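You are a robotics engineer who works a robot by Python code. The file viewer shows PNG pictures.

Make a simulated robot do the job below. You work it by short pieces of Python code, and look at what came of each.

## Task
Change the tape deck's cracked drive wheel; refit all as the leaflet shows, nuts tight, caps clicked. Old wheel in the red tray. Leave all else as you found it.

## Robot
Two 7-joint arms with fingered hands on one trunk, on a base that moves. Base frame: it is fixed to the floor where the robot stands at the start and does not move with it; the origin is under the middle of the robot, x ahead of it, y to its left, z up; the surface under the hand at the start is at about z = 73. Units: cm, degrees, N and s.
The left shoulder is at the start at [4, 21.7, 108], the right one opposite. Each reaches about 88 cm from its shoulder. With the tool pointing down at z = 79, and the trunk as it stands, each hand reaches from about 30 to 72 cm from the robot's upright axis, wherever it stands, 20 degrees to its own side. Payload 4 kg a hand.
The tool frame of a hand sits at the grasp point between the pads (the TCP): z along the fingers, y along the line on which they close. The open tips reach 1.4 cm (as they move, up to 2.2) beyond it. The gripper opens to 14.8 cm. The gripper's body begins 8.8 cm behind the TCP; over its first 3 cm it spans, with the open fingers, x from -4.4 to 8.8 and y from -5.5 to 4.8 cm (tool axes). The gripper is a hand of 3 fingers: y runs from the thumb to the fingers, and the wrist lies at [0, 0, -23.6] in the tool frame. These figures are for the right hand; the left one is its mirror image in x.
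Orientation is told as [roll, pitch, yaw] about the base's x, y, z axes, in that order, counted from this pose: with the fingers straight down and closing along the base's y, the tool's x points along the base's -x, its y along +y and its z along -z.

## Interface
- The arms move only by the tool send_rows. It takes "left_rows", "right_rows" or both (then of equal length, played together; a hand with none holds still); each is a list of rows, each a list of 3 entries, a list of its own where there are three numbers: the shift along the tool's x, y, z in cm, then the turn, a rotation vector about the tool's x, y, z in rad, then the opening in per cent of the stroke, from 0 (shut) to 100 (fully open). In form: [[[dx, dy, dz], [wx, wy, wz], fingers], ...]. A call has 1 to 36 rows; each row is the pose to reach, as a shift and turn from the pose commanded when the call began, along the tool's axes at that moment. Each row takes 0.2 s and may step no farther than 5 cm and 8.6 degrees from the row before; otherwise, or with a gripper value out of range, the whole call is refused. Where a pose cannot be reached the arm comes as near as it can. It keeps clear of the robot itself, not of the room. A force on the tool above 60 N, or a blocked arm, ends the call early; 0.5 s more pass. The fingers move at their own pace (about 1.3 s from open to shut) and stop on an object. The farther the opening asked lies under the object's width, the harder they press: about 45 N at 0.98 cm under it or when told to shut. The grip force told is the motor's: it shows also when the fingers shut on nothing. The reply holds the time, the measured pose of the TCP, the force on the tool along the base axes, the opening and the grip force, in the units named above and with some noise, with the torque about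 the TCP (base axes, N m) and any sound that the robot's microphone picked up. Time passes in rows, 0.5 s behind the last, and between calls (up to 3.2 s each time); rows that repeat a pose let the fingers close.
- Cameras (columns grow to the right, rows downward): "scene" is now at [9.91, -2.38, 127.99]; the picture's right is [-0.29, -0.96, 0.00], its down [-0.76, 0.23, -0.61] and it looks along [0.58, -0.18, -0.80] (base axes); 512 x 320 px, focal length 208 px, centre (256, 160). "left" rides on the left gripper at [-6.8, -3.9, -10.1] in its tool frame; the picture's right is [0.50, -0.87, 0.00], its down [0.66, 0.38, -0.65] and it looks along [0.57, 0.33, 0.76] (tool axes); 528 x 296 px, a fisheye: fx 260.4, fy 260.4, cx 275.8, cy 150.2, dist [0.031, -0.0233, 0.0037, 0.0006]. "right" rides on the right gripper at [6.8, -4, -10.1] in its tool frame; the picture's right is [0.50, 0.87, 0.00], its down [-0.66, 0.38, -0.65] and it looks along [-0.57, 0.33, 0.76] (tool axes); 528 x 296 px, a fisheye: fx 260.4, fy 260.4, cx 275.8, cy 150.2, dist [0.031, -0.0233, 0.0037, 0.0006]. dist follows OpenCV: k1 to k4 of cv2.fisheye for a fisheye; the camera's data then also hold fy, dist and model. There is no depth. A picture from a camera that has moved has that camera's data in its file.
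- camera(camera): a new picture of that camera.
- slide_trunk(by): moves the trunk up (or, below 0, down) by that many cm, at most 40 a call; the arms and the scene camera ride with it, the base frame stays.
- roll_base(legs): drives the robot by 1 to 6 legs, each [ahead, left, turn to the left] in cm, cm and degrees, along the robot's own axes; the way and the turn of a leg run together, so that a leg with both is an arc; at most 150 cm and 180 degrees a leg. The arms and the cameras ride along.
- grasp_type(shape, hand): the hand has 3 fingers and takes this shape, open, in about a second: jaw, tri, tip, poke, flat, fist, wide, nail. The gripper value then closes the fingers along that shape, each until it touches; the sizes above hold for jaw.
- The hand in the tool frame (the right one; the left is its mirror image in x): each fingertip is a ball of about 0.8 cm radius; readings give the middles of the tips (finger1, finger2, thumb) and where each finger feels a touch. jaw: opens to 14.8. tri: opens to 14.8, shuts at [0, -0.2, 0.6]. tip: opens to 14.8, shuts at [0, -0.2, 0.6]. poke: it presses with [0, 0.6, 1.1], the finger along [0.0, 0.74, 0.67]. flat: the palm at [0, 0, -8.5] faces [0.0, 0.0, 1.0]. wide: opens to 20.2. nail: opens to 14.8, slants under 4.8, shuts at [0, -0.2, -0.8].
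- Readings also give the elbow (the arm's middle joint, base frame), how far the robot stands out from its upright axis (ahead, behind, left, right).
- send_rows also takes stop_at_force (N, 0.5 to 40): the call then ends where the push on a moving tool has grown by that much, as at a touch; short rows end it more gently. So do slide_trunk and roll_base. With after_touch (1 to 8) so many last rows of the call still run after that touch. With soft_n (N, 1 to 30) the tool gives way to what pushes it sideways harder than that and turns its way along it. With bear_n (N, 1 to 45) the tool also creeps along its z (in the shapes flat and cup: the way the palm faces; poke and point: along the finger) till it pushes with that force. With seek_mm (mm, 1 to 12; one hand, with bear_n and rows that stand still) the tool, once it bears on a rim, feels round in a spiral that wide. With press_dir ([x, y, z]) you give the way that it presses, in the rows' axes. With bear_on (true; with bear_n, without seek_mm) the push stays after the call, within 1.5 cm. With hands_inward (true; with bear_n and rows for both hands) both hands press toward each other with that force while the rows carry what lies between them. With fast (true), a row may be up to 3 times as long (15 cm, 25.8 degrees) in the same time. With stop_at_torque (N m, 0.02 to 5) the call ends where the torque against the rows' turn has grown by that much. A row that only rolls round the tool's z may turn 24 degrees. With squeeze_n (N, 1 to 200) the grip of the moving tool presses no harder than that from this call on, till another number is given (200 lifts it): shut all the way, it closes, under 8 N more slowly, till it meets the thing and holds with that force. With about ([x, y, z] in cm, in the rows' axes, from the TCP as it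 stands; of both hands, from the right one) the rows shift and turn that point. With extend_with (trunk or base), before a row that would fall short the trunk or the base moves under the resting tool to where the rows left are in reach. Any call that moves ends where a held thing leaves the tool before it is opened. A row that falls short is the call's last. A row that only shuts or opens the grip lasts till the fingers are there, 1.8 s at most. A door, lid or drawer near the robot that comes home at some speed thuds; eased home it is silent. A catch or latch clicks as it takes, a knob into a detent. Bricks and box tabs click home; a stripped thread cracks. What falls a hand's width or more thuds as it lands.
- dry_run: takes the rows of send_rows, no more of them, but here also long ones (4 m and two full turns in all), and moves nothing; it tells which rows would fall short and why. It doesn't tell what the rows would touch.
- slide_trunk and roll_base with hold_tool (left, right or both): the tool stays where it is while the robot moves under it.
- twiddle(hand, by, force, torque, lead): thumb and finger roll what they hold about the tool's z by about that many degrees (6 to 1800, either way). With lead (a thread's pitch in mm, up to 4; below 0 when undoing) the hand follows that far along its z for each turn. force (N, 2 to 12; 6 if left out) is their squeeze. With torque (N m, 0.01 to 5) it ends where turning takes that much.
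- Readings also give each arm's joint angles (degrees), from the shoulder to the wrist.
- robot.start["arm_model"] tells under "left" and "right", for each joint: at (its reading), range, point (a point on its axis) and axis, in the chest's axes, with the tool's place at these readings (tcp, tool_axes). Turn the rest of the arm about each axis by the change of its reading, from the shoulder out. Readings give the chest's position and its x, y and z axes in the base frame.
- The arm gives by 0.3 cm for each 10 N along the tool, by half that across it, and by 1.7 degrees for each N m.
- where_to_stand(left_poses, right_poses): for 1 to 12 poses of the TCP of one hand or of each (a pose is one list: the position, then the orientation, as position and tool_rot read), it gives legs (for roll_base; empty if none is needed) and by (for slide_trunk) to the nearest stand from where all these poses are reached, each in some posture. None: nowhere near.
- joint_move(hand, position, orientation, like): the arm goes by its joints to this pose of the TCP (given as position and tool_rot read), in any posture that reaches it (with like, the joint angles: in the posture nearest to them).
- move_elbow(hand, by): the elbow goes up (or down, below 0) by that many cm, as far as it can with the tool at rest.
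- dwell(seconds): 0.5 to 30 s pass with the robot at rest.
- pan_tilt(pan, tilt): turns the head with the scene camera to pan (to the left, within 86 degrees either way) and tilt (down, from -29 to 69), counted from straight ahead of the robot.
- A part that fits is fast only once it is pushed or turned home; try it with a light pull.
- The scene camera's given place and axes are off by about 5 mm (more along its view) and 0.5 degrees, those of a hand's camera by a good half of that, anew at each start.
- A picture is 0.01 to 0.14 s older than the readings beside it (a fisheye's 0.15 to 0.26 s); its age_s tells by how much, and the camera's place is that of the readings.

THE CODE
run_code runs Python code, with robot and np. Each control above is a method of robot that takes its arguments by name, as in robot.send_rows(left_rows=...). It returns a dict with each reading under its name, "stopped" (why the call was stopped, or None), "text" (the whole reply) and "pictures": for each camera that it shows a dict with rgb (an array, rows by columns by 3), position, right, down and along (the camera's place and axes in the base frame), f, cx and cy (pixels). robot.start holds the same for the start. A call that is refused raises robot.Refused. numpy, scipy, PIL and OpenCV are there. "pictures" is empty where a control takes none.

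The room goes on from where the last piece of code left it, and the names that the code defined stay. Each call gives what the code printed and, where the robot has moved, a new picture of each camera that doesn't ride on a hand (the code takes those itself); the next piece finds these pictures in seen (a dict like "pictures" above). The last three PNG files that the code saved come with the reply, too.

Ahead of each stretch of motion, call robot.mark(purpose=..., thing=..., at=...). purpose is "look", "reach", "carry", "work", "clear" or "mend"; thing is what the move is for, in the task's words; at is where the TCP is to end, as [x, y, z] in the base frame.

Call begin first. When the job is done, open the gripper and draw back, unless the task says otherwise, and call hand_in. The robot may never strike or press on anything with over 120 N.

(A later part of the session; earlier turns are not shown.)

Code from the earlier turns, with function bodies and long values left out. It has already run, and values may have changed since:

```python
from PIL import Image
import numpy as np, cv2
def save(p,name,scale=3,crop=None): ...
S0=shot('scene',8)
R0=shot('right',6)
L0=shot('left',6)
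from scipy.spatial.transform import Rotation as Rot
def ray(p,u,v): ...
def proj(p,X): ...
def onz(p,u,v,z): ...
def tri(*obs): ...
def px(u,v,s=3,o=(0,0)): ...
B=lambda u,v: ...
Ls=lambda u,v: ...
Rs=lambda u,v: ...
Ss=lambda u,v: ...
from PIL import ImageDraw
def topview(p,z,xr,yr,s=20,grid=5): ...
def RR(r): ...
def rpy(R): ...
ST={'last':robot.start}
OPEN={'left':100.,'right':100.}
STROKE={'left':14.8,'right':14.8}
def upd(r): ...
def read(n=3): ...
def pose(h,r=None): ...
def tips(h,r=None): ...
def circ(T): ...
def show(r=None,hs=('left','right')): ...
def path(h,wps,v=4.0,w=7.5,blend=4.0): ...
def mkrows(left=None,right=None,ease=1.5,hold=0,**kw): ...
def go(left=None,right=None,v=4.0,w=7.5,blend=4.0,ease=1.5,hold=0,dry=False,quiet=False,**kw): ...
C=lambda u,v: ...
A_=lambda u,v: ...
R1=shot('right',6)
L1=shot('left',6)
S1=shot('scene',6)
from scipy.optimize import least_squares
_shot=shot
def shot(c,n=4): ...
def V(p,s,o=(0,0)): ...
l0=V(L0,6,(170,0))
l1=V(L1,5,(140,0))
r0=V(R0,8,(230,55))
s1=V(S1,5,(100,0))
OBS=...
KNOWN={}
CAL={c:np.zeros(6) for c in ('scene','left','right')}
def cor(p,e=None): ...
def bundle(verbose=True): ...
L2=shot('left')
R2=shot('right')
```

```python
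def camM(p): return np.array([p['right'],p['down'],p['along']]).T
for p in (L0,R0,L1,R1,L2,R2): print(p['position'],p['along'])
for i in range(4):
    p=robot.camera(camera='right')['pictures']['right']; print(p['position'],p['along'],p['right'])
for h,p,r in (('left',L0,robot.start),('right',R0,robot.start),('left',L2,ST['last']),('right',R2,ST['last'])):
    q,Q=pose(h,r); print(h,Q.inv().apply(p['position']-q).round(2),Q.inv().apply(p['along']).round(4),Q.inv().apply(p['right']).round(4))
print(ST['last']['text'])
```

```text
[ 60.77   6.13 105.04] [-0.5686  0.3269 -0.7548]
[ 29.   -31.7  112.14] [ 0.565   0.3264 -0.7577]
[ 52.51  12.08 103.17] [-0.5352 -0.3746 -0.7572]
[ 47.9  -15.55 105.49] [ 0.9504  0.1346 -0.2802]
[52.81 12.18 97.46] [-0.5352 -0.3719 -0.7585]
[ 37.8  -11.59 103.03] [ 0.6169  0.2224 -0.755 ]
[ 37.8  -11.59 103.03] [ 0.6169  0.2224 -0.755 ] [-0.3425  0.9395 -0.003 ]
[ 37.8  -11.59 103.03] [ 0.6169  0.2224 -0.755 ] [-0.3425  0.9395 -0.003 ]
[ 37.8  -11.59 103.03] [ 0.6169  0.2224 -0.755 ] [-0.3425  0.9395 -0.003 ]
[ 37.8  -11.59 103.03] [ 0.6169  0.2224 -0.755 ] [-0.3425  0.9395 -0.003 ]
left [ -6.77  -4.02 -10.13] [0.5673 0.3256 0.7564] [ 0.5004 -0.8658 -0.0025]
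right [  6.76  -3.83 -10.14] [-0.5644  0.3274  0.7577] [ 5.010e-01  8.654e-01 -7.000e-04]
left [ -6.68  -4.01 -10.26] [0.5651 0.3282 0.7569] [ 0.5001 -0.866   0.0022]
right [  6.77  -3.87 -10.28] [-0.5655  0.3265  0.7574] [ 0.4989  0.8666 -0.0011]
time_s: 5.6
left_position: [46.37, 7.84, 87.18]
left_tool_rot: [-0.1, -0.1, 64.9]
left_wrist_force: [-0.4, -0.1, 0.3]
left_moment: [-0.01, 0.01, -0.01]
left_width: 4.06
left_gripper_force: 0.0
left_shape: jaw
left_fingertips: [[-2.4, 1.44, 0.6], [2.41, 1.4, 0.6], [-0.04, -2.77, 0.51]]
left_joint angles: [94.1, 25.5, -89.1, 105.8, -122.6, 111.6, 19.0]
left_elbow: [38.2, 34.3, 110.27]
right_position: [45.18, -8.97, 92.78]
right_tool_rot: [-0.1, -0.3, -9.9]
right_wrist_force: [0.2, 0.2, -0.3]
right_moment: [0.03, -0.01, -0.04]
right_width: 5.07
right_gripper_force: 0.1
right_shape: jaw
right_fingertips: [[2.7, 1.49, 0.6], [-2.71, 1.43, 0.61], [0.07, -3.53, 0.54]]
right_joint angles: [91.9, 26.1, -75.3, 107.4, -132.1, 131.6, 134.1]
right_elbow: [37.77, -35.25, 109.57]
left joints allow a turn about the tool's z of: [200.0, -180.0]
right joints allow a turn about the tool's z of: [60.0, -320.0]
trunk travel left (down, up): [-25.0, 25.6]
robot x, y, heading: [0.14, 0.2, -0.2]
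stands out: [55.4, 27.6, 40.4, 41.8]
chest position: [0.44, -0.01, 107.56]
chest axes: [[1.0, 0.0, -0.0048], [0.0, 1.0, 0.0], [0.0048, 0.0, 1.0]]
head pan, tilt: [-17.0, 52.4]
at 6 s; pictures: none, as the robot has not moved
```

```python
OFF={'left':np.array([-6.75,-3.95,-10.1]),'right':np.array([6.78,-3.92,-10.1])}
def _Mt(h):
    s=1 if h=='left' else -1
    r=np.array([0.5,-s*0.8660,0]); a=np.array([s*0.5657,0.3266,0.7572]); a/=np.linalg.norm(a); r-=a*(a@r); r/=np.linalg.norm(r)
    return np.array([r,np.cross(a,r),a]).T
MT={h:_Mt(h) for h in OFF}
def toolpose(p,h):
    R=Rot.from_matrix(camM(p)@MT[h].T); return np.array(p['position'])-R.apply(OFF[h]),R
def now(h): return toolpose(robot.camera(camera=h)['pictures'][h],h)
_pose=pose
def pose(h,r=None): return _pose(h,r) if r is not None else now(h)
def tips(h,r=None):
    r=r or ST['last']; p,R=_pose(h,r); return p+R.apply(np.array(r[h+'_fingertips']))
def fingers(h,cm,n=1,**kw):
    hs=[h] if isinstance(h,str) else h
    rows={}
    for x in hs:
        o=float(np.clip(100*cm/STROKE[x],0,100)); rows[x+'_rows']=[[[0,0,0],[0,0,0],o]]*n; OPEN[x]=o
    r=upd(robot.send_rows(**rows,**kw)); show(r,hs)
    return r
def axis(h,r=None):
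    r=r or ST['last']; c,rad=circ(r[h+'_fingertips']); p,R=now(h); z=np.mean(np.array(r[h+'_fingertips'])[:,2])
    X=p+R.apply([c[0],c[1],z]); print(h,'TCP',p.round(2),rpy(R).round(1),'centre in tool',c.round(2),'dia',round(2*(rad-0.8),2),'axis',X.round(2)); return X,c
print(ST['last']['pictures'].keys())
for h in OFF: print(now(h)[0].round(2),rpy(now(h)[1]).round(2))
robot.mark(purpose='reach',thing='left red cap',at=[46.35,7.78,87.35])
r=fingers('left',0,squeeze_n=30)
axis('left')
```

```text
dict_keys([])
[46.38  7.77 87.34] [ 2.00e-02 -1.40e-01  6.49e+01]
[45.2  -8.92 92.96] [-0.05 -0.25 -9.97]
t 8.1 stopped: None
  left [46.4, 7.89, 87.23] [-0.1, -0.1, 64.9] F [0.6, 1.2, 0.0] M [0.03, 0.01, -0.01] w 2.09 g 30.7 tips [[-1.33, 0.97, 0.52], [1.28, 0.91, 0.5], [-0.04, -1.64, 0.48]]
  | left_mean force: [-0.34, 0.15, -0.03]
  | left_touch: [[-1.05, 0.63, 0.29], [0.98, 0.61, 0.44], [0.02, -1.25, 0.3]]
  | right_mean force: [0.03, -0.04, -0.24]
  | left joints allow a turn about the tool's z of: [200.0, -180.0]
left TCP [46.4   7.82 87.38] [ 0.1 -0.1 65. ] centre in tool [-0.05 -0.02] dia 1.64 axis [46.44  7.85 86.88]
at 8 s; pictures: scene
```

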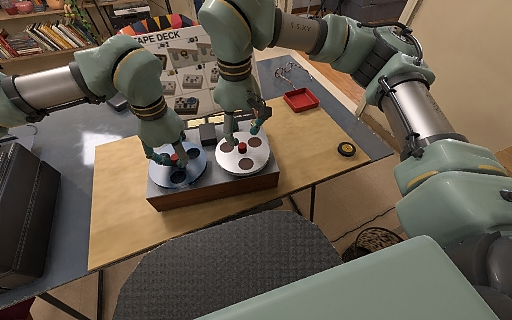

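```python
HOME={}
HOME['capL']=now('left')
p,R=HOME['capL']
robot.mark(purpose='work',thing='left red cap',at=(p+[0,0,3.5]).round(1).tolist())
r=go(left=[(p+[0,0,3.5],None,None)],v=0.5,ease=1,stop_at_force=25)
save(shot('left'),'a.png');save(shot('right'),'b.png')
```

```text
t 10.9 stopped: None
  left [46.38, 7.83, 90.86] [-0.1, -0.1, 64.9] F [-0.3, 1.3, -0.2] M [-0.03, 0.02, 0.02] w 2.09 g 30.2 tips [[-1.42, 0.79, 0.52], [1.3, 0.79, 0.43], [0.02, -1.61, 0.44]]
  | left_touch: [[-1.0, 0.61, 0.42], [1.03, 0.51, 0.34], [0.02, -1.23, 0.33]]
  | left joints allow a turn about the tool's z of: [190.0, -180.0]
  | heard: pop
at 11 s; pictures: scene, a.png, b.png
```

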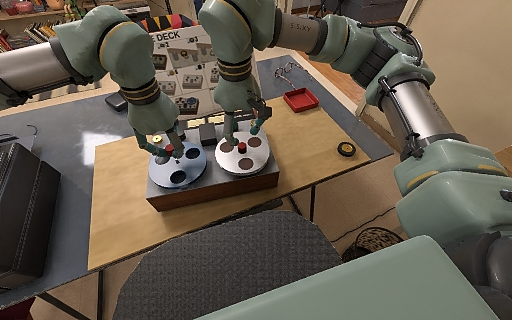

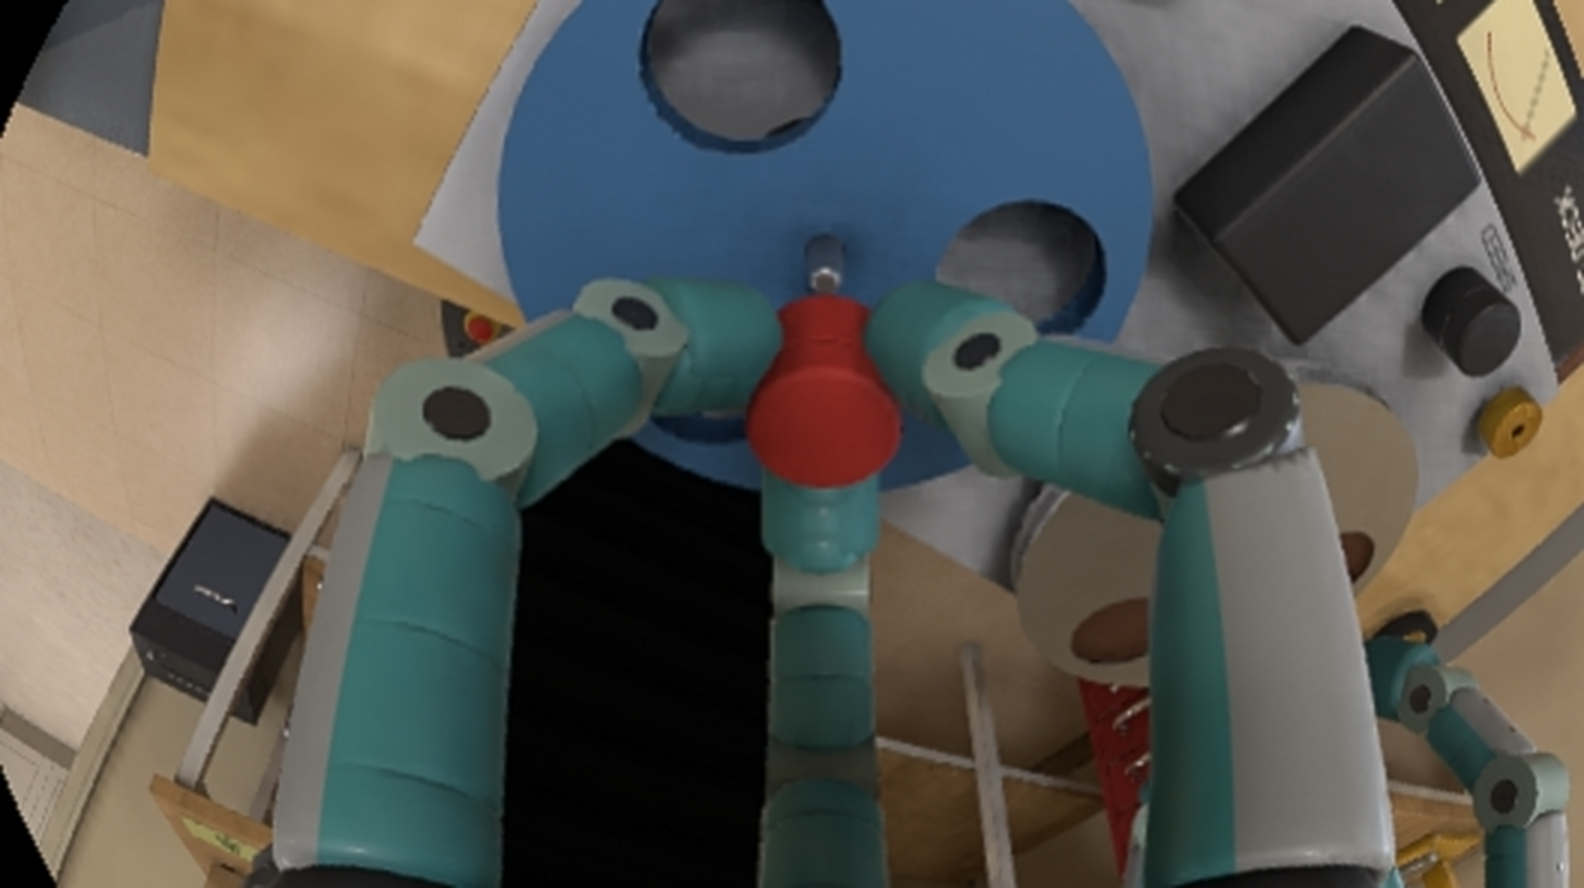

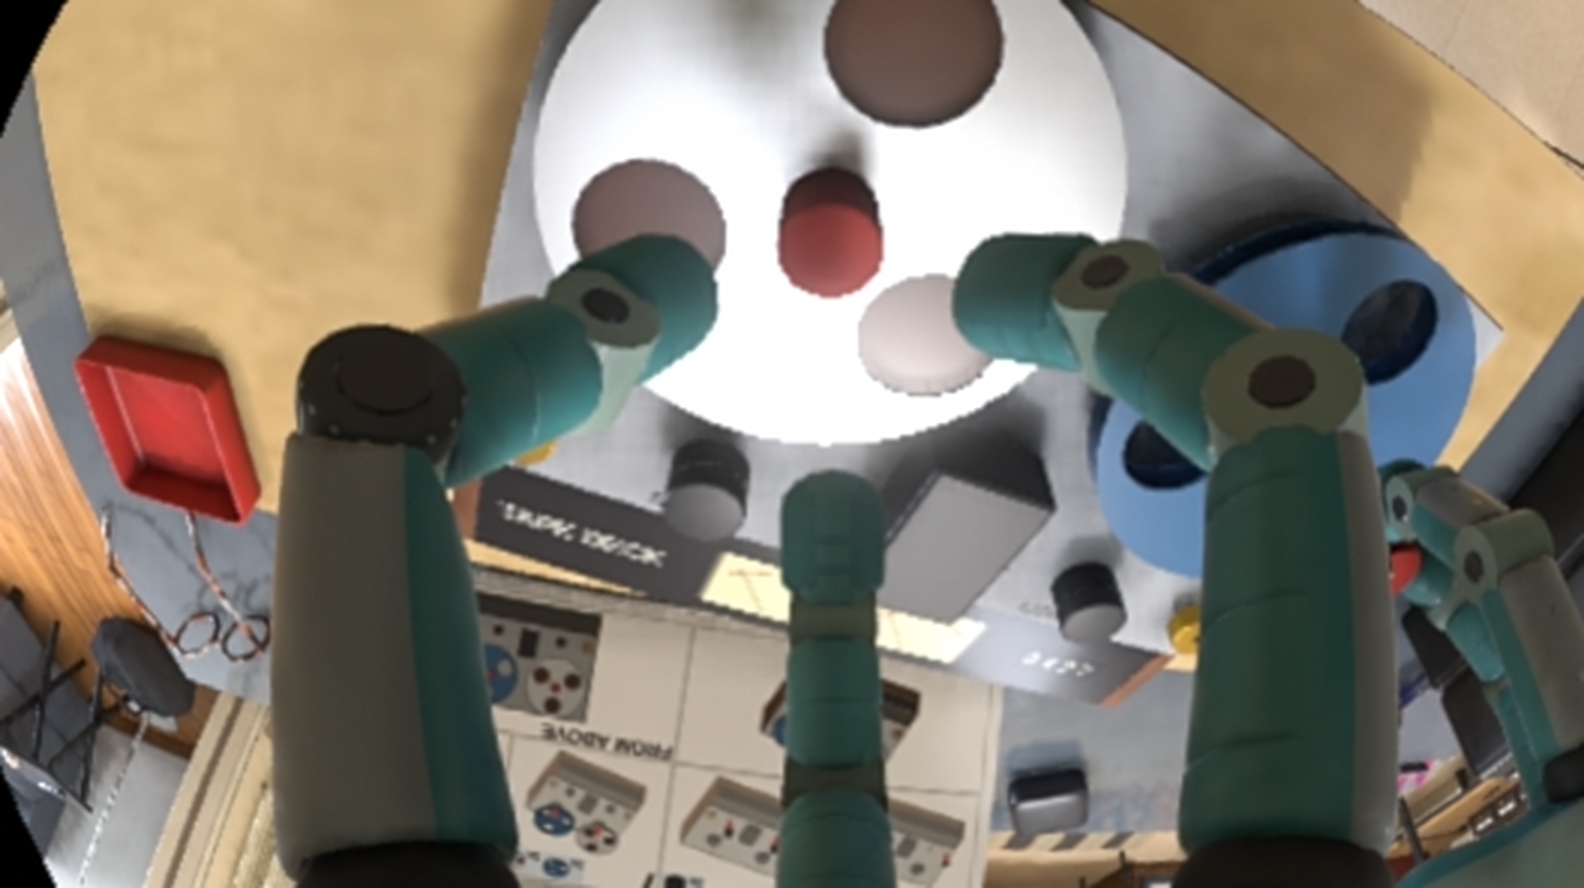

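```python
r2=V(R2,3); l2=V(L2,3)
OBS['capR'].append(r2(830,245)); OBS['capL'].append(l2(823,415)); OBS['knobR'].append(r2(706,508)); OBS['knobL'].append(r2(1092,618))
OBS['holeW1'].append(r2(930,331)); OBS['hNL'].append(r2(1055,503)); OBS['hNR'].append(r2(940,466)); OBS['hFL'].append(r2(955,620))
KNOWN['capL']=(np.array([46.42,7.83,87.6]),[0.05,0.05,5])
PT=bundle(False); print({k:PT[k].round(2).tolist() for k in ('capL','capR','knobL','knobR','holeW1','pNR','matNL')})
SPOT=dict(capL=[55,31.5],reelL=[41,26.5],knobL=[63.5,28],nutL=[56.5,23.3],capR=[58.5,-41.5],reelR=[46,-28.5],knobR=[61.5,-33],nutR=[59,-25.3])
cr=PT['capR']
robot.mark(purpose='carry',thing='left red cap',at=SPOT['capL']+[76.1])
r=go(left=[([49,17,92],65,None),(SPOT['capL']+[89],65,None),(SPOT['capL']+[77.6],65,None)],right=[([cr[0],cr[1],91],-10,4.2),([cr[0],cr[1],87.35],-10,4.0)],blend=7)
r=go(left=[(SPOT['capL']+[74.8],65,None)],v=0.3,ease=0,stop_at_force=2.5)
print(now('left')[0],now('right')[0])
save(shot('left'),'a.png');save(shot('right'),'b.png')
```

```text
{'capL': [46.39, 7.8, 87.42], 'capR': [45.42, -9.09, 87.59], 'knobL': [57.57, 6.63, 85.06], 'knobR': [56.54, -9.25, 85.23], 'holeW1': [47.86, -5.42, 85.46], 'pNR': [37.74, -17.04, 82.93], 'matNL': [30.24, 33.42, 73.66]}
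t 14.4 stopped: None
  left [54.68, 31.31, 77.29] [0.1, 0.4, 65.4] F [0.8, 0.5, 0.3] M [0.01, 0.01, -0.01] w 2.09 g 30.2 tips [[-1.31, 0.78, 0.49], [1.46, 0.81, 0.39], [0.02, -1.6, 0.46]]
  right [45.29, -9.24, 87.27] [0.1, 0.3, -9.8] F [0.0, 0.1, -0.2] M [0.01, -0.02, 0.01] w 4.04 g 0.0 tips [[2.51, 1.43, 0.54], [-2.42, 1.43, 0.67], [0.0, -2.81, 0.68]]
  | left_touch: [[-0.98, 0.53, 0.4], [1.0, 0.48, 0.37], [-0.02, -1.2, 0.47]]
  | left joints allow a turn about the tool's z of: [160.0, -210.0]
  | right joints allow a turn about the tool's z of: [50.0, -320.0]
t 16.5 stopped: stopped in row 8 (left hand): the force on the tool changed by as much as was asked; the commanded pose now lies on the row's line, as far along as the tool got
  left [54.92, 31.53, 75.79] [0.2, 0.0, 65.0] F [0.3, 0.7, 0.8] M [-0.02, 0.0, 0.01] w 2.1 g 29.9 tips [[-1.43, 0.68, 0.49], [1.29, 0.79, 0.45], [-0.01, -1.68, 0.46]]
  | left_touch: [[-1.1, 0.36, 0.41], [1.04, 0.56, 0.43], [-0.04, -1.14, 0.4]]
  | left joints allow a turn about the tool's z of: [160.0, -210.0]
  | stopped in row 8 (left hand): the force on the tool changed by as much as was asked; the commanded pose now lies on the row's line, as far along as the tool got
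[54.99704434 31.50645198 75.87460404] [45.19325732 -9.25023951 87.44513006]
at 16 s; pictures: scene, a.png, b.png
```

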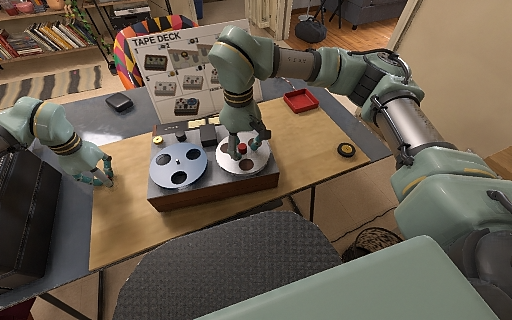

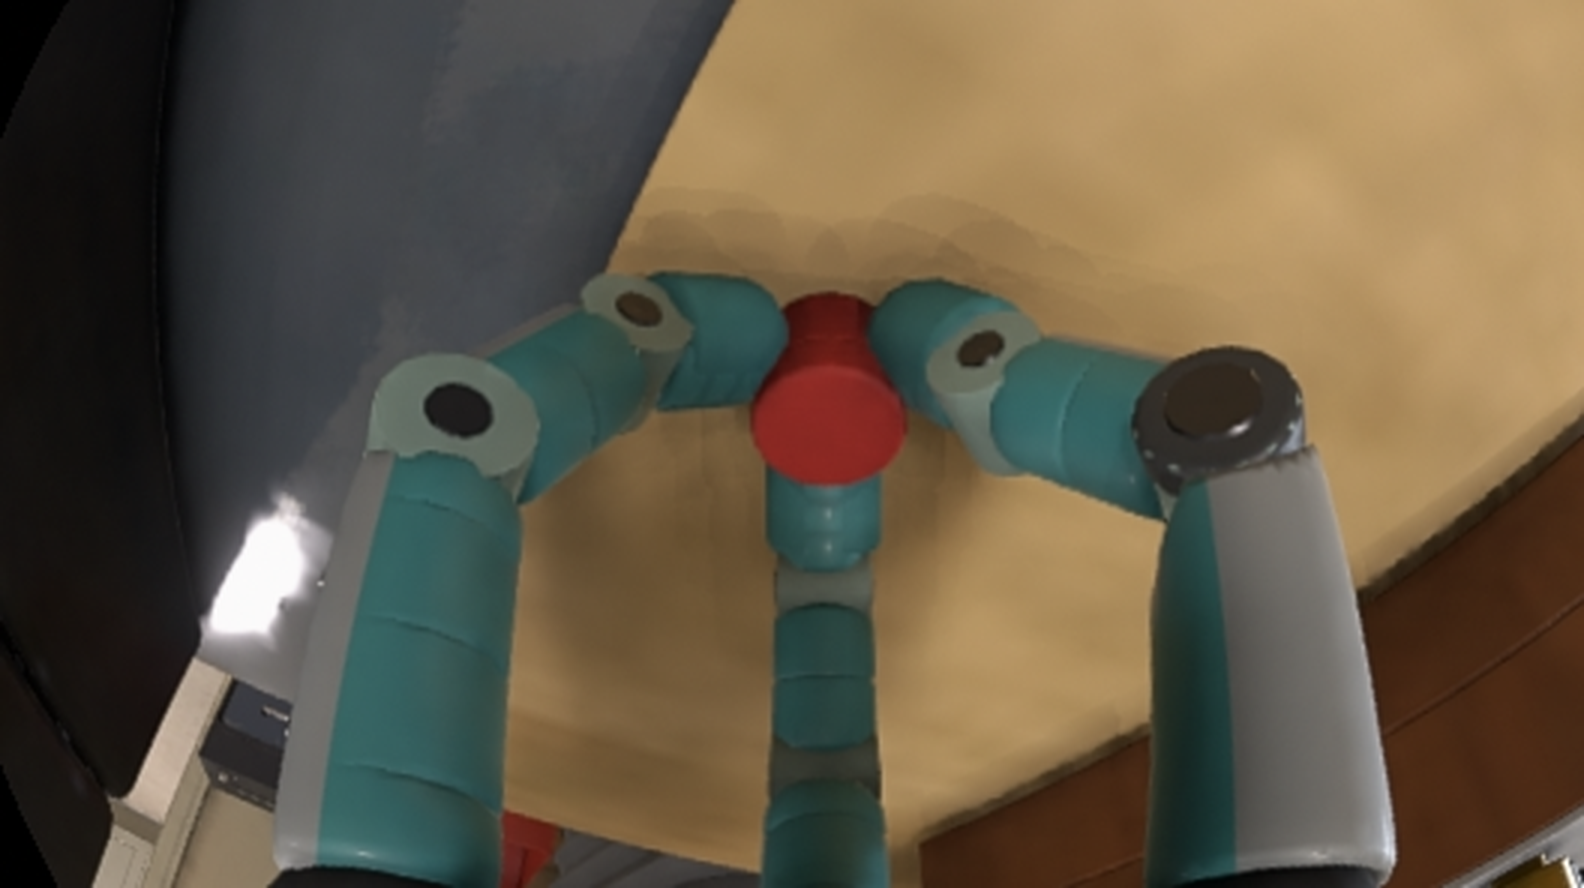

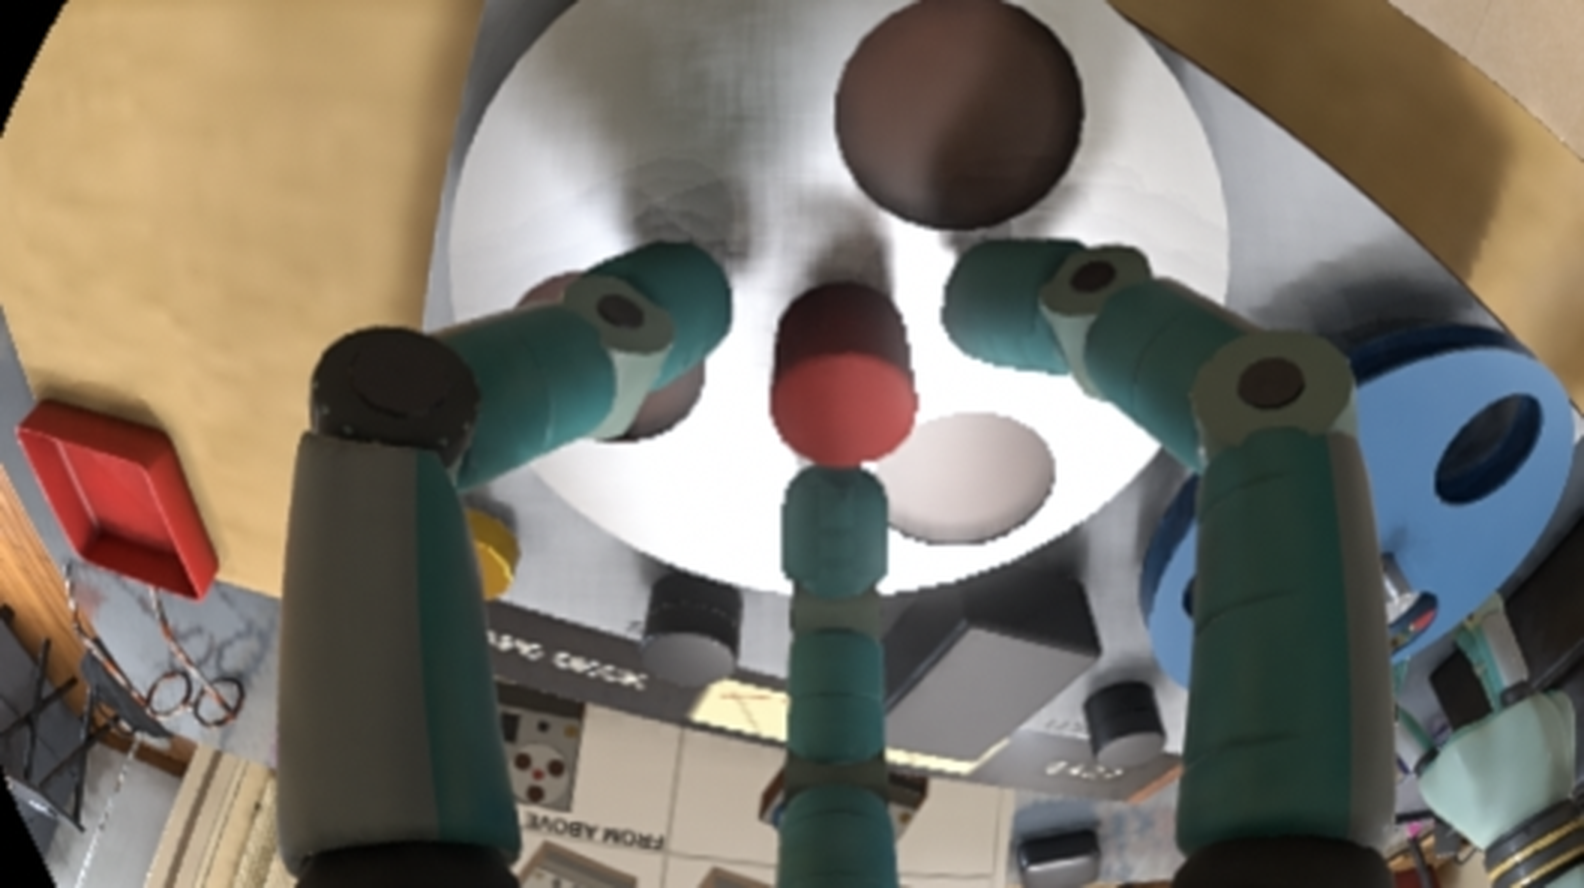

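```python
def fingers2(spec,**kw):
    rows={}
    for x,cm in spec.items():
        o=float(np.clip(100*cm/STROKE[x],0,100)); rows[x+'_rows']=[[[0,0,0],[0,0,0],o]]; OPEN[x]=o
    r=upd(robot.send_rows(**rows,**kw)); show(r,list(spec)); return r
DOWN={'capL':now('left')}
robot.mark(purpose='reach',thing='right red cap',at=[45.2,-9.2,87.4])
r=fingers2({'left':4.0,'right':0},squeeze_n=30)
axis('right'); HOME['capR']=now('right')
print(r['left_elbow'],r['left_joint angles'],r['chest position'])
S3=shot('scene'); save(S3,'a.png',5,(0,80,200,320))
o,d=ray(cor(S0),*px(60,437))
for y in (45,46,47): print(o+d*(y-o[1])/d[1])
```

```text
t 18.2 stopped: None
  left [54.92, 31.49, 75.8] [0.2, 0.0, 65.0] F [0.4, -0.2, 0.2] M [0.0, 0.01, 0.0] w 3.81 g 0.1 tips [[-2.4, 1.43, 0.66], [2.38, 1.4, 0.53], [-0.03, -2.77, 0.63]]
  right [45.33, -9.26, 87.21] [0.0, 0.3, -9.9] F [-0.8, -2.1, 0.1] M [-0.04, 0.02, -0.01] w 2.03 g 30.2 tips [[1.49, 0.78, 0.42], [-1.43, 0.8, 0.48], [0.03, -1.51, 0.5]]
  | left_mean force: [-0.14, 0.03, 0.11]
  | right_mean force: [-0.26, -0.55, 0.22]
  | right_touch: [[1.18, 0.74, 0.25], [-1.02, 0.6, 0.5], [-0.07, -0.96, 0.35]]
  | left joints allow a turn about the tool's z of: [160.0, -210.0]
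  | right joints allow a turn about the tool's z of: [50.0, -320.0]
right TCP [45.35 -9.32 87.19] [ -0.1   0.4 -10. ] centre in tool [0.03 0.1 ] dia 1.63 axis [45.34 -9.21 86.72]
[31.22, 46.04, 104.77] [83.7, 46.4, -95.1, 84.0, -122.3, 95.6, -15.8] [0.55, -0.02, 107.94]
[60.89865911 45.         89.04882188]
[61.98208649 46.         88.20657022]
[63.06551388 47.         87.36431856]
at 18 s; pictures: scene, a.png
```

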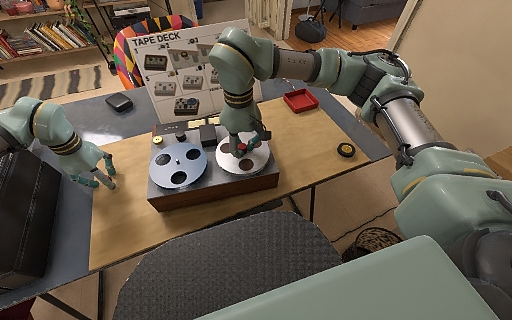

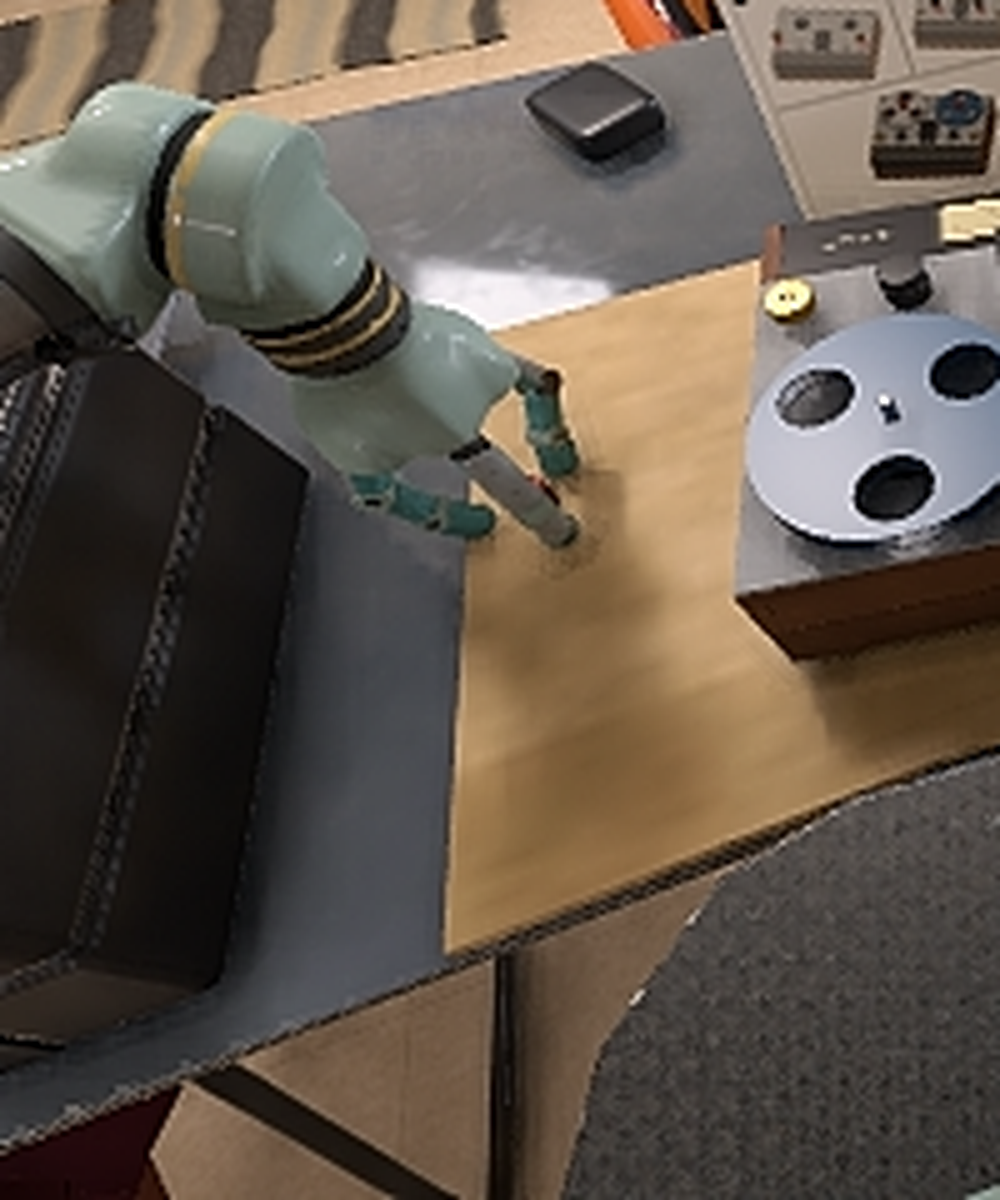

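```python
p,R=HOME['capR']; pl,Rl=now('left')
robot.mark(purpose='work',thing='right red cap',at=(p+[0,0,3.5]).round(1).tolist())
r=go(right=[(p+[0,0,3.5],None,None)],left=[(pl+[0,0,3.5],None,None)],v=0.5,ease=1,stop_at_force=25)
assert r['stopped'] is None and r['right_width']>1.5
R4=shot('right');L4=shot('left')
robot.mark(purpose='carry',thing='right red cap',at=SPOT['capR']+[75.8])
r=go(right=[([48,-22,92],-10,None),(SPOT['capR']+[88],-10,None),(SPOT['capR']+[77.0],-10,None)],left=[([54,30,92],65,6),([46.42,7.83,92.5],65,14.8)],blend=7)
r=go(right=[(SPOT['capR']+[74.8],-10,None)],v=0.3,ease=0,stop_at_force=2.5)
print(now('left')[0],now('right')[0])
L5=shot('left');save(L5,'a.png');save(shot('right'),'b.png');save(L4,'c.png')
```

```text
t 20.3 stopped: None
  left [54.88, 31.45, 79.18] [0.2, 0.1, 65.0] F [-0.8, -0.2, -0.2] M [0.0, 0.03, 0.01] w 3.81 g 0.1 tips [[-2.4, 1.43, 0.66], [2.38, 1.4, 0.53], [-0.03, -2.77, 0.63]]
  right [45.46, -9.21, 90.79] [0.1, 0.3, -9.8] F [-0.3, 0.2, -0.9] M [0.01, 0.04, 0.01] w 2.03 g 30.0 tips [[1.35, 0.8, 0.45], [-1.43, 0.8, 0.48], [0.03, -1.51, 0.5]]
  | right_touch: [[0.98, 0.57, 0.3], [-1.03, 0.6, 0.36], [-0.07, -1.0, 0.46]]
  | left joints allow a turn about the tool's z of: [160.0, -210.0]
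  | right joints allow a turn about the tool's z of: [60.0, -320.0]
  | heard: pop
t 21.6 stopped: stopped in row 5 (right hand): the held thing left the tool; the commanded pose is now the measured one
  left [54.67, 30.87, 84.57] [0.3, 0.1, 65.0] F [1.1, -0.2, 0.6] M [0.01, 0.02, 0.0] w 5.98 g 0.0 tips [[-3.35, 1.93, 0.59], [3.38, 2.08, 0.6], [0.01, -3.86, 0.55]]
  right [46.97, -15.96, 91.29] [0.0, 0.3, -9.8] F [-0.5, 0.9, -0.1] M [-0.05, 0.02, 0.02] w 0.01 g 0.0 tips [[0.74, 1.01, 0.76], [-1.14, -0.38, 0.68], [0.04, 0.07, 0.29]]
  | left joints allow a turn about the tool's z of: [160.0, -210.0]
  | right joints allow a turn about the tool's z of: [70.0, -310.0]
  | stopped in row 5 (right hand): the held thing left the tool; the commanded pose is now the measured one
Traceback (most recent call last):
  File "code16", line 9, in <module>
    r=go(right=[(SPOT['capR']+[74.8],-10,None)],v=0.3,ease=0,stop_at_force=2.5)
  File "code5", line 81, in go
    r=upd(robot.send_rows(**rows,**kw))
          ~~~~~~~~~~~~~~~^^^^^^^^^^^^^
Refused: the rows must be a list of 1 to 36 entries
at 22 s; pictures: scene
```

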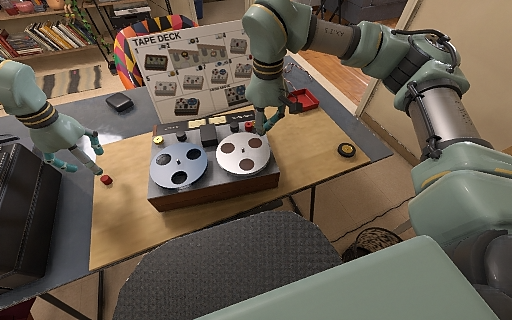

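```python
S5=shot('scene');R5=shot('right')
save(S5,'a.png',7,(130,70,370,230));save(R5,'b.png');save(R4,'c.png')
print(ST['last']['text'])
```

```text
time_s: 21.6
left_position: [54.67, 30.87, 84.57]
left_tool_rot: [0.3, 0.1, 65.0]
left_wrist_force: [1.1, -0.2, 0.6]
left_moment: [0.01, 0.02, 0.0]
left_width: 5.98
left_gripper_force: 0.0
left_shape: jaw
left_fingertips: [[-3.35, 1.93, 0.59], [3.38, 2.08, 0.6], [0.01, -3.86, 0.55]]
left_joint angles: [94.2, 47.0, -96.0, 87.3, -120.4, 105.7, -18.4]
left_elbow: [31.03, 46.16, 109.52]
right_position: [46.97, -15.96, 91.29]
right_tool_rot: [0.0, 0.3, -9.8]
right_wrist_force: [-0.5, 0.9, -0.1]
right_moment: [-0.05, 0.02, 0.02]
right_width: 0.01
right_gripper_force: 0.0
right_shape: jaw
right_fingertips: [[0.74, 1.01, 0.76], [-1.14, -0.38, 0.68], [0.04, 0.07, 0.29]]
right_joint angles: [90.7, 36.4, -77.6, 107.6, -131.1, 127.8, 126.1]
right_elbow: [35.15, -41.05, 109.17]
left joints allow a turn about the tool's z of: [160.0, -210.0]
right joints allow a turn about the tool's z of: [70.0, -310.0]
trunk travel left (down, up): [-25.0, 25.6]
robot x, y, heading: [0.13, 0.18, -0.2]
stands out: [63.9, 27.6, 53.6, 47.6]
chest position: [0.46, 0.03, 107.89]
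chest axes: [[1.0, -0.0001, -0.0054], [0.0001, 1.0, -0.0016], [0.0054, 0.0016, 1.0]]
head pan, tilt: [-17.0, 52.4]
stopped in row 5 (right hand): the held thing left the tool; the commanded pose is now the measured one
at 22 s; pictures: a.png, b.png, c.png
```

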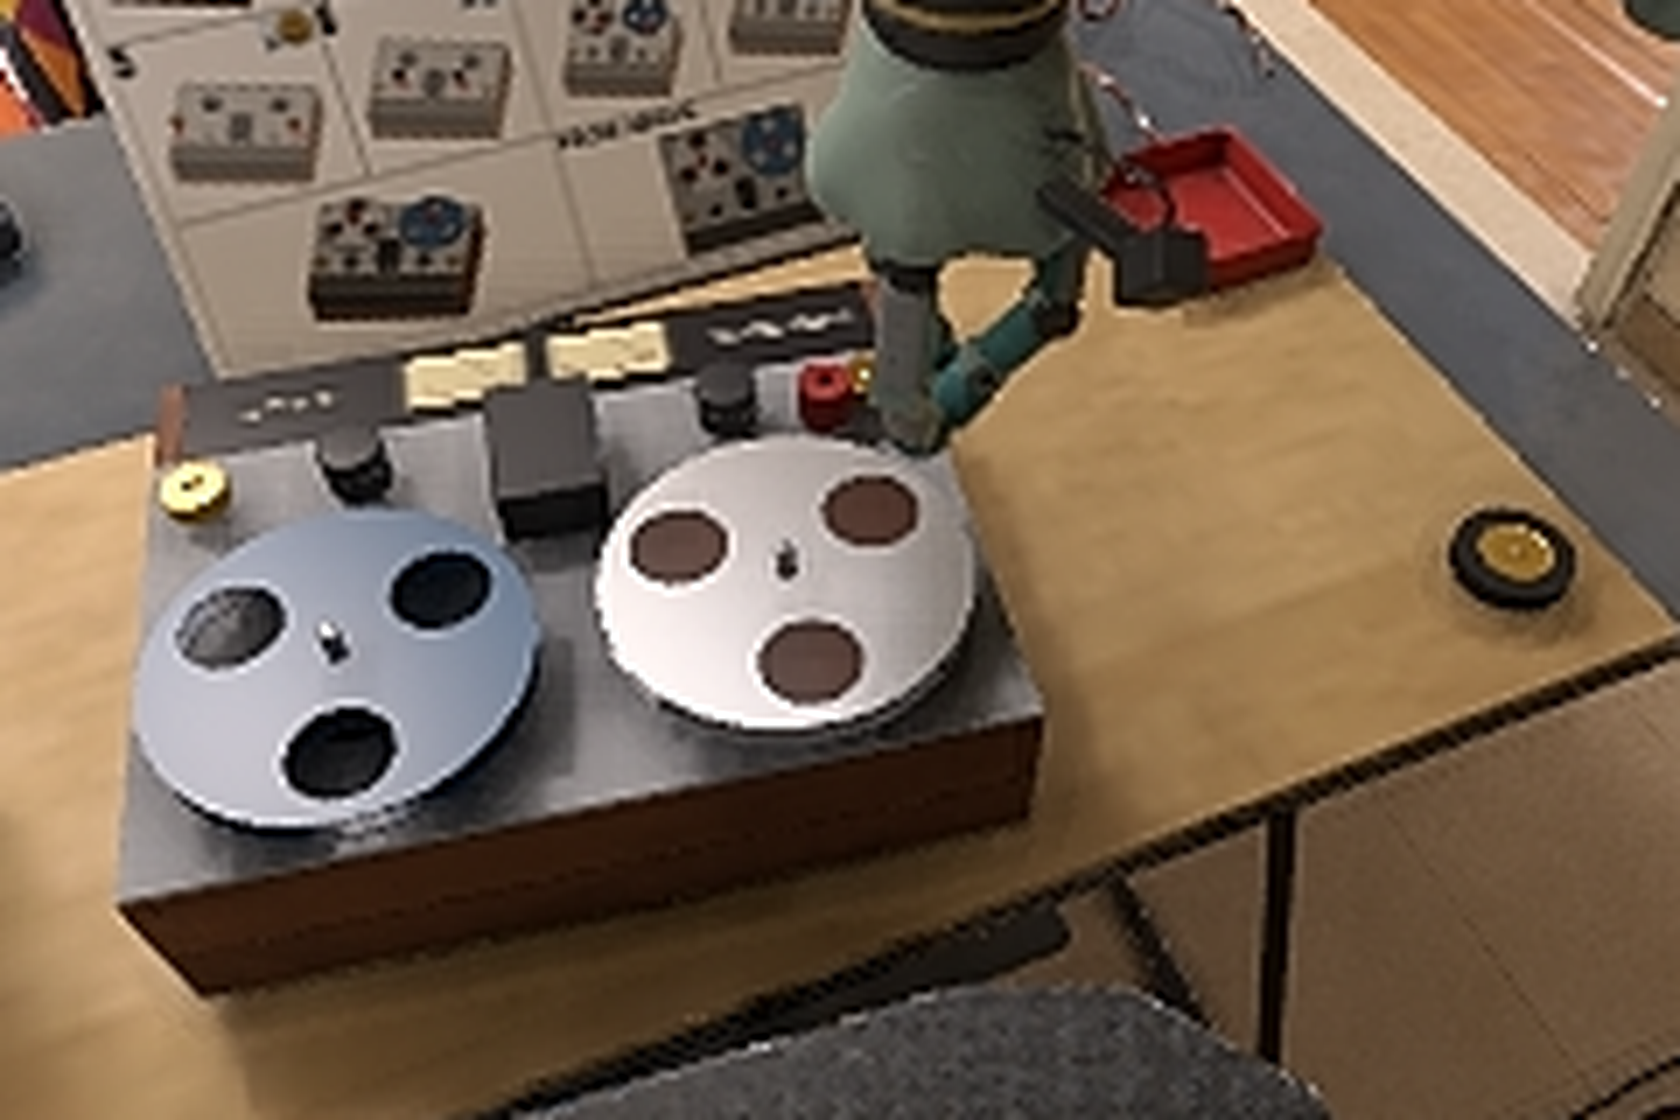

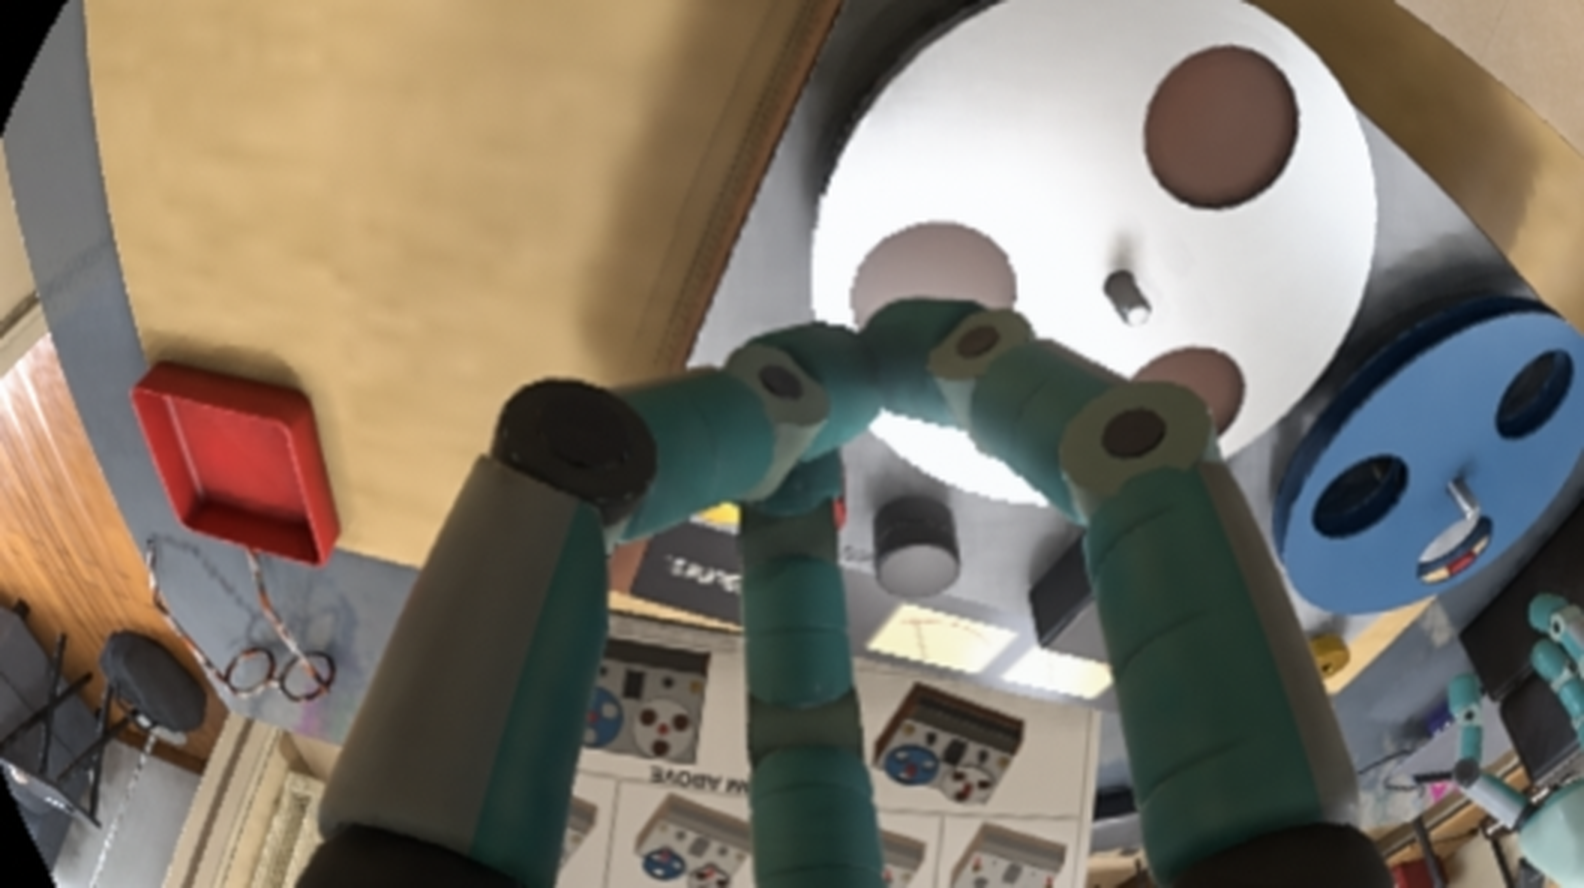

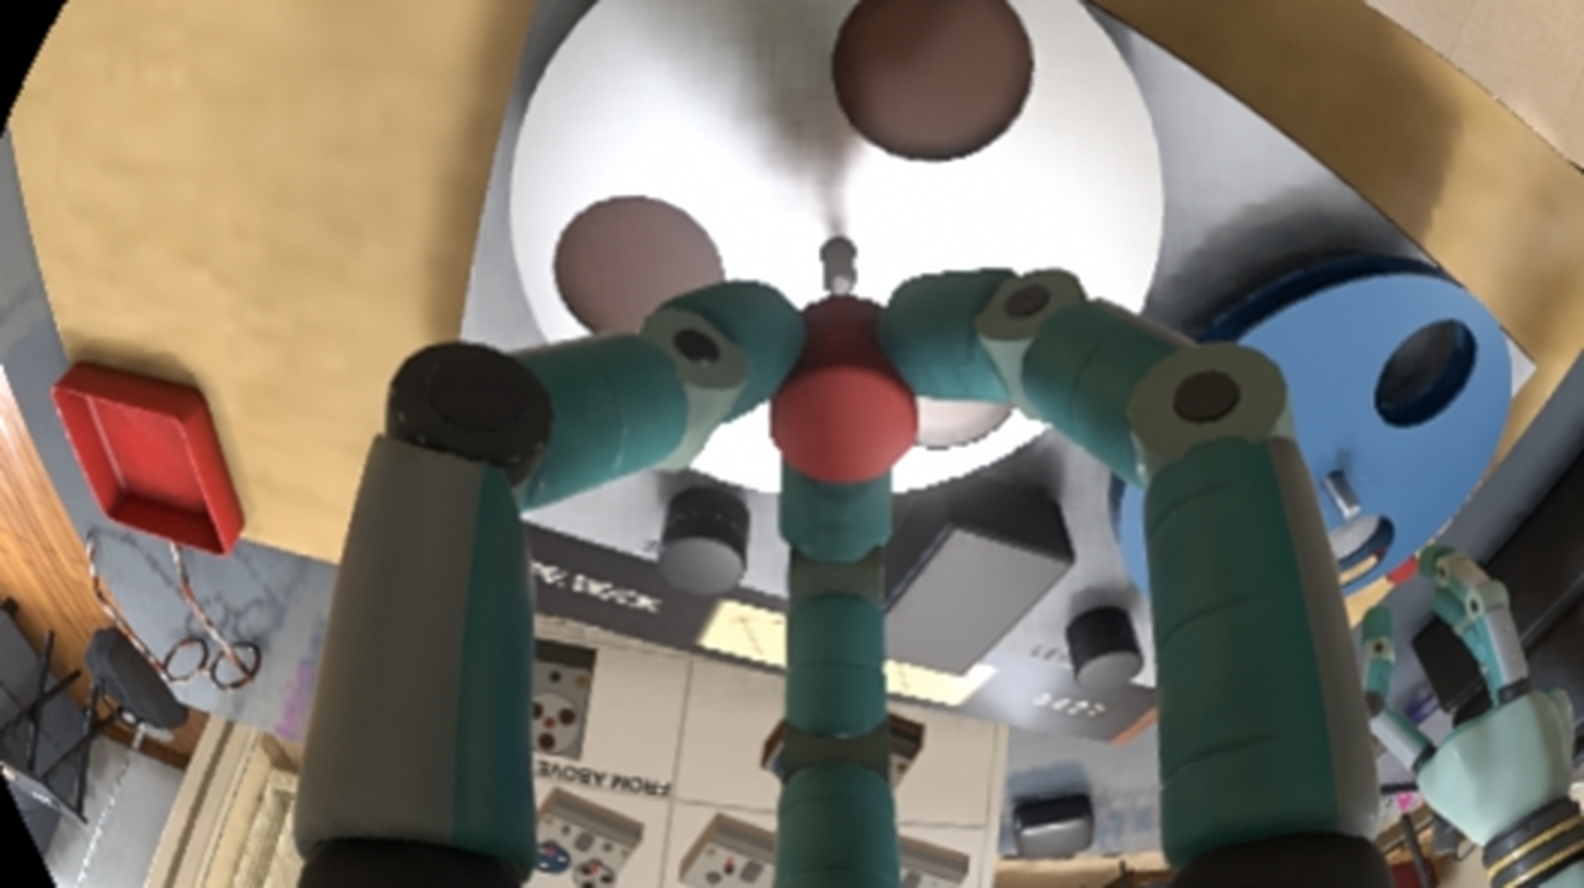

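```python
def side(ims):
    im=Image.new('RGB',(sum(a.width for a in ims),max(a.height for a in ims))); x=0
    for a in ims: im.paste(a,(x,0)); x+=a.width
    return im
def circle(im,c,r,xr,yr,s,col=(255,0,255,255)):
    d=ImageDraw.Draw(im,'RGBA'); u=(yr[1]-c[1])*s; v=(xr[1]-c[0])*s; d.ellipse([u-r*s,v-r*s,u+r*s,v+r*s],outline=col); return im
ims=[]
for p in (R0,R5):
    xr,yr=(35,60),(-20,1); ims.append(circle(topview(cor(p),85.45,xr,yr,36),(45.35,-9.2),7.35,xr,yr,36))
side(ims).save('a.png')
ims=[]
for p in (L0,L1):
    xr,yr=(36,61),(-3,18); ims.append(circle(topview(cor(p),85.45,xr,yr,36),(46.42,7.83),7.35,xr,yr,36))
side(ims).save('b.png')
print('fallen cap',onz(cor(S5),*px(826,382,7,(130,70)),85.2))
print('reel lower edge', [onz(cor(R0),*px(1060,480,8,(230,55)),z).round(2) for z in (84,84.3,84.6)], onz(cor(R0),*px(1060,518,8,(230,55)),85.45).round(2))
```

```text
fallen cap [ 55.33660977 -13.44474645  85.2       ]
reel lower edge [array([ 39.3 , -12.62,  84.  ]), array([ 39.2 , -12.83,  84.3 ]), array([ 39.1 , -13.03,  84.6 ])] [ 39.36 -13.12  85.45]
at 22 s; pictures: a.png, b.png
```

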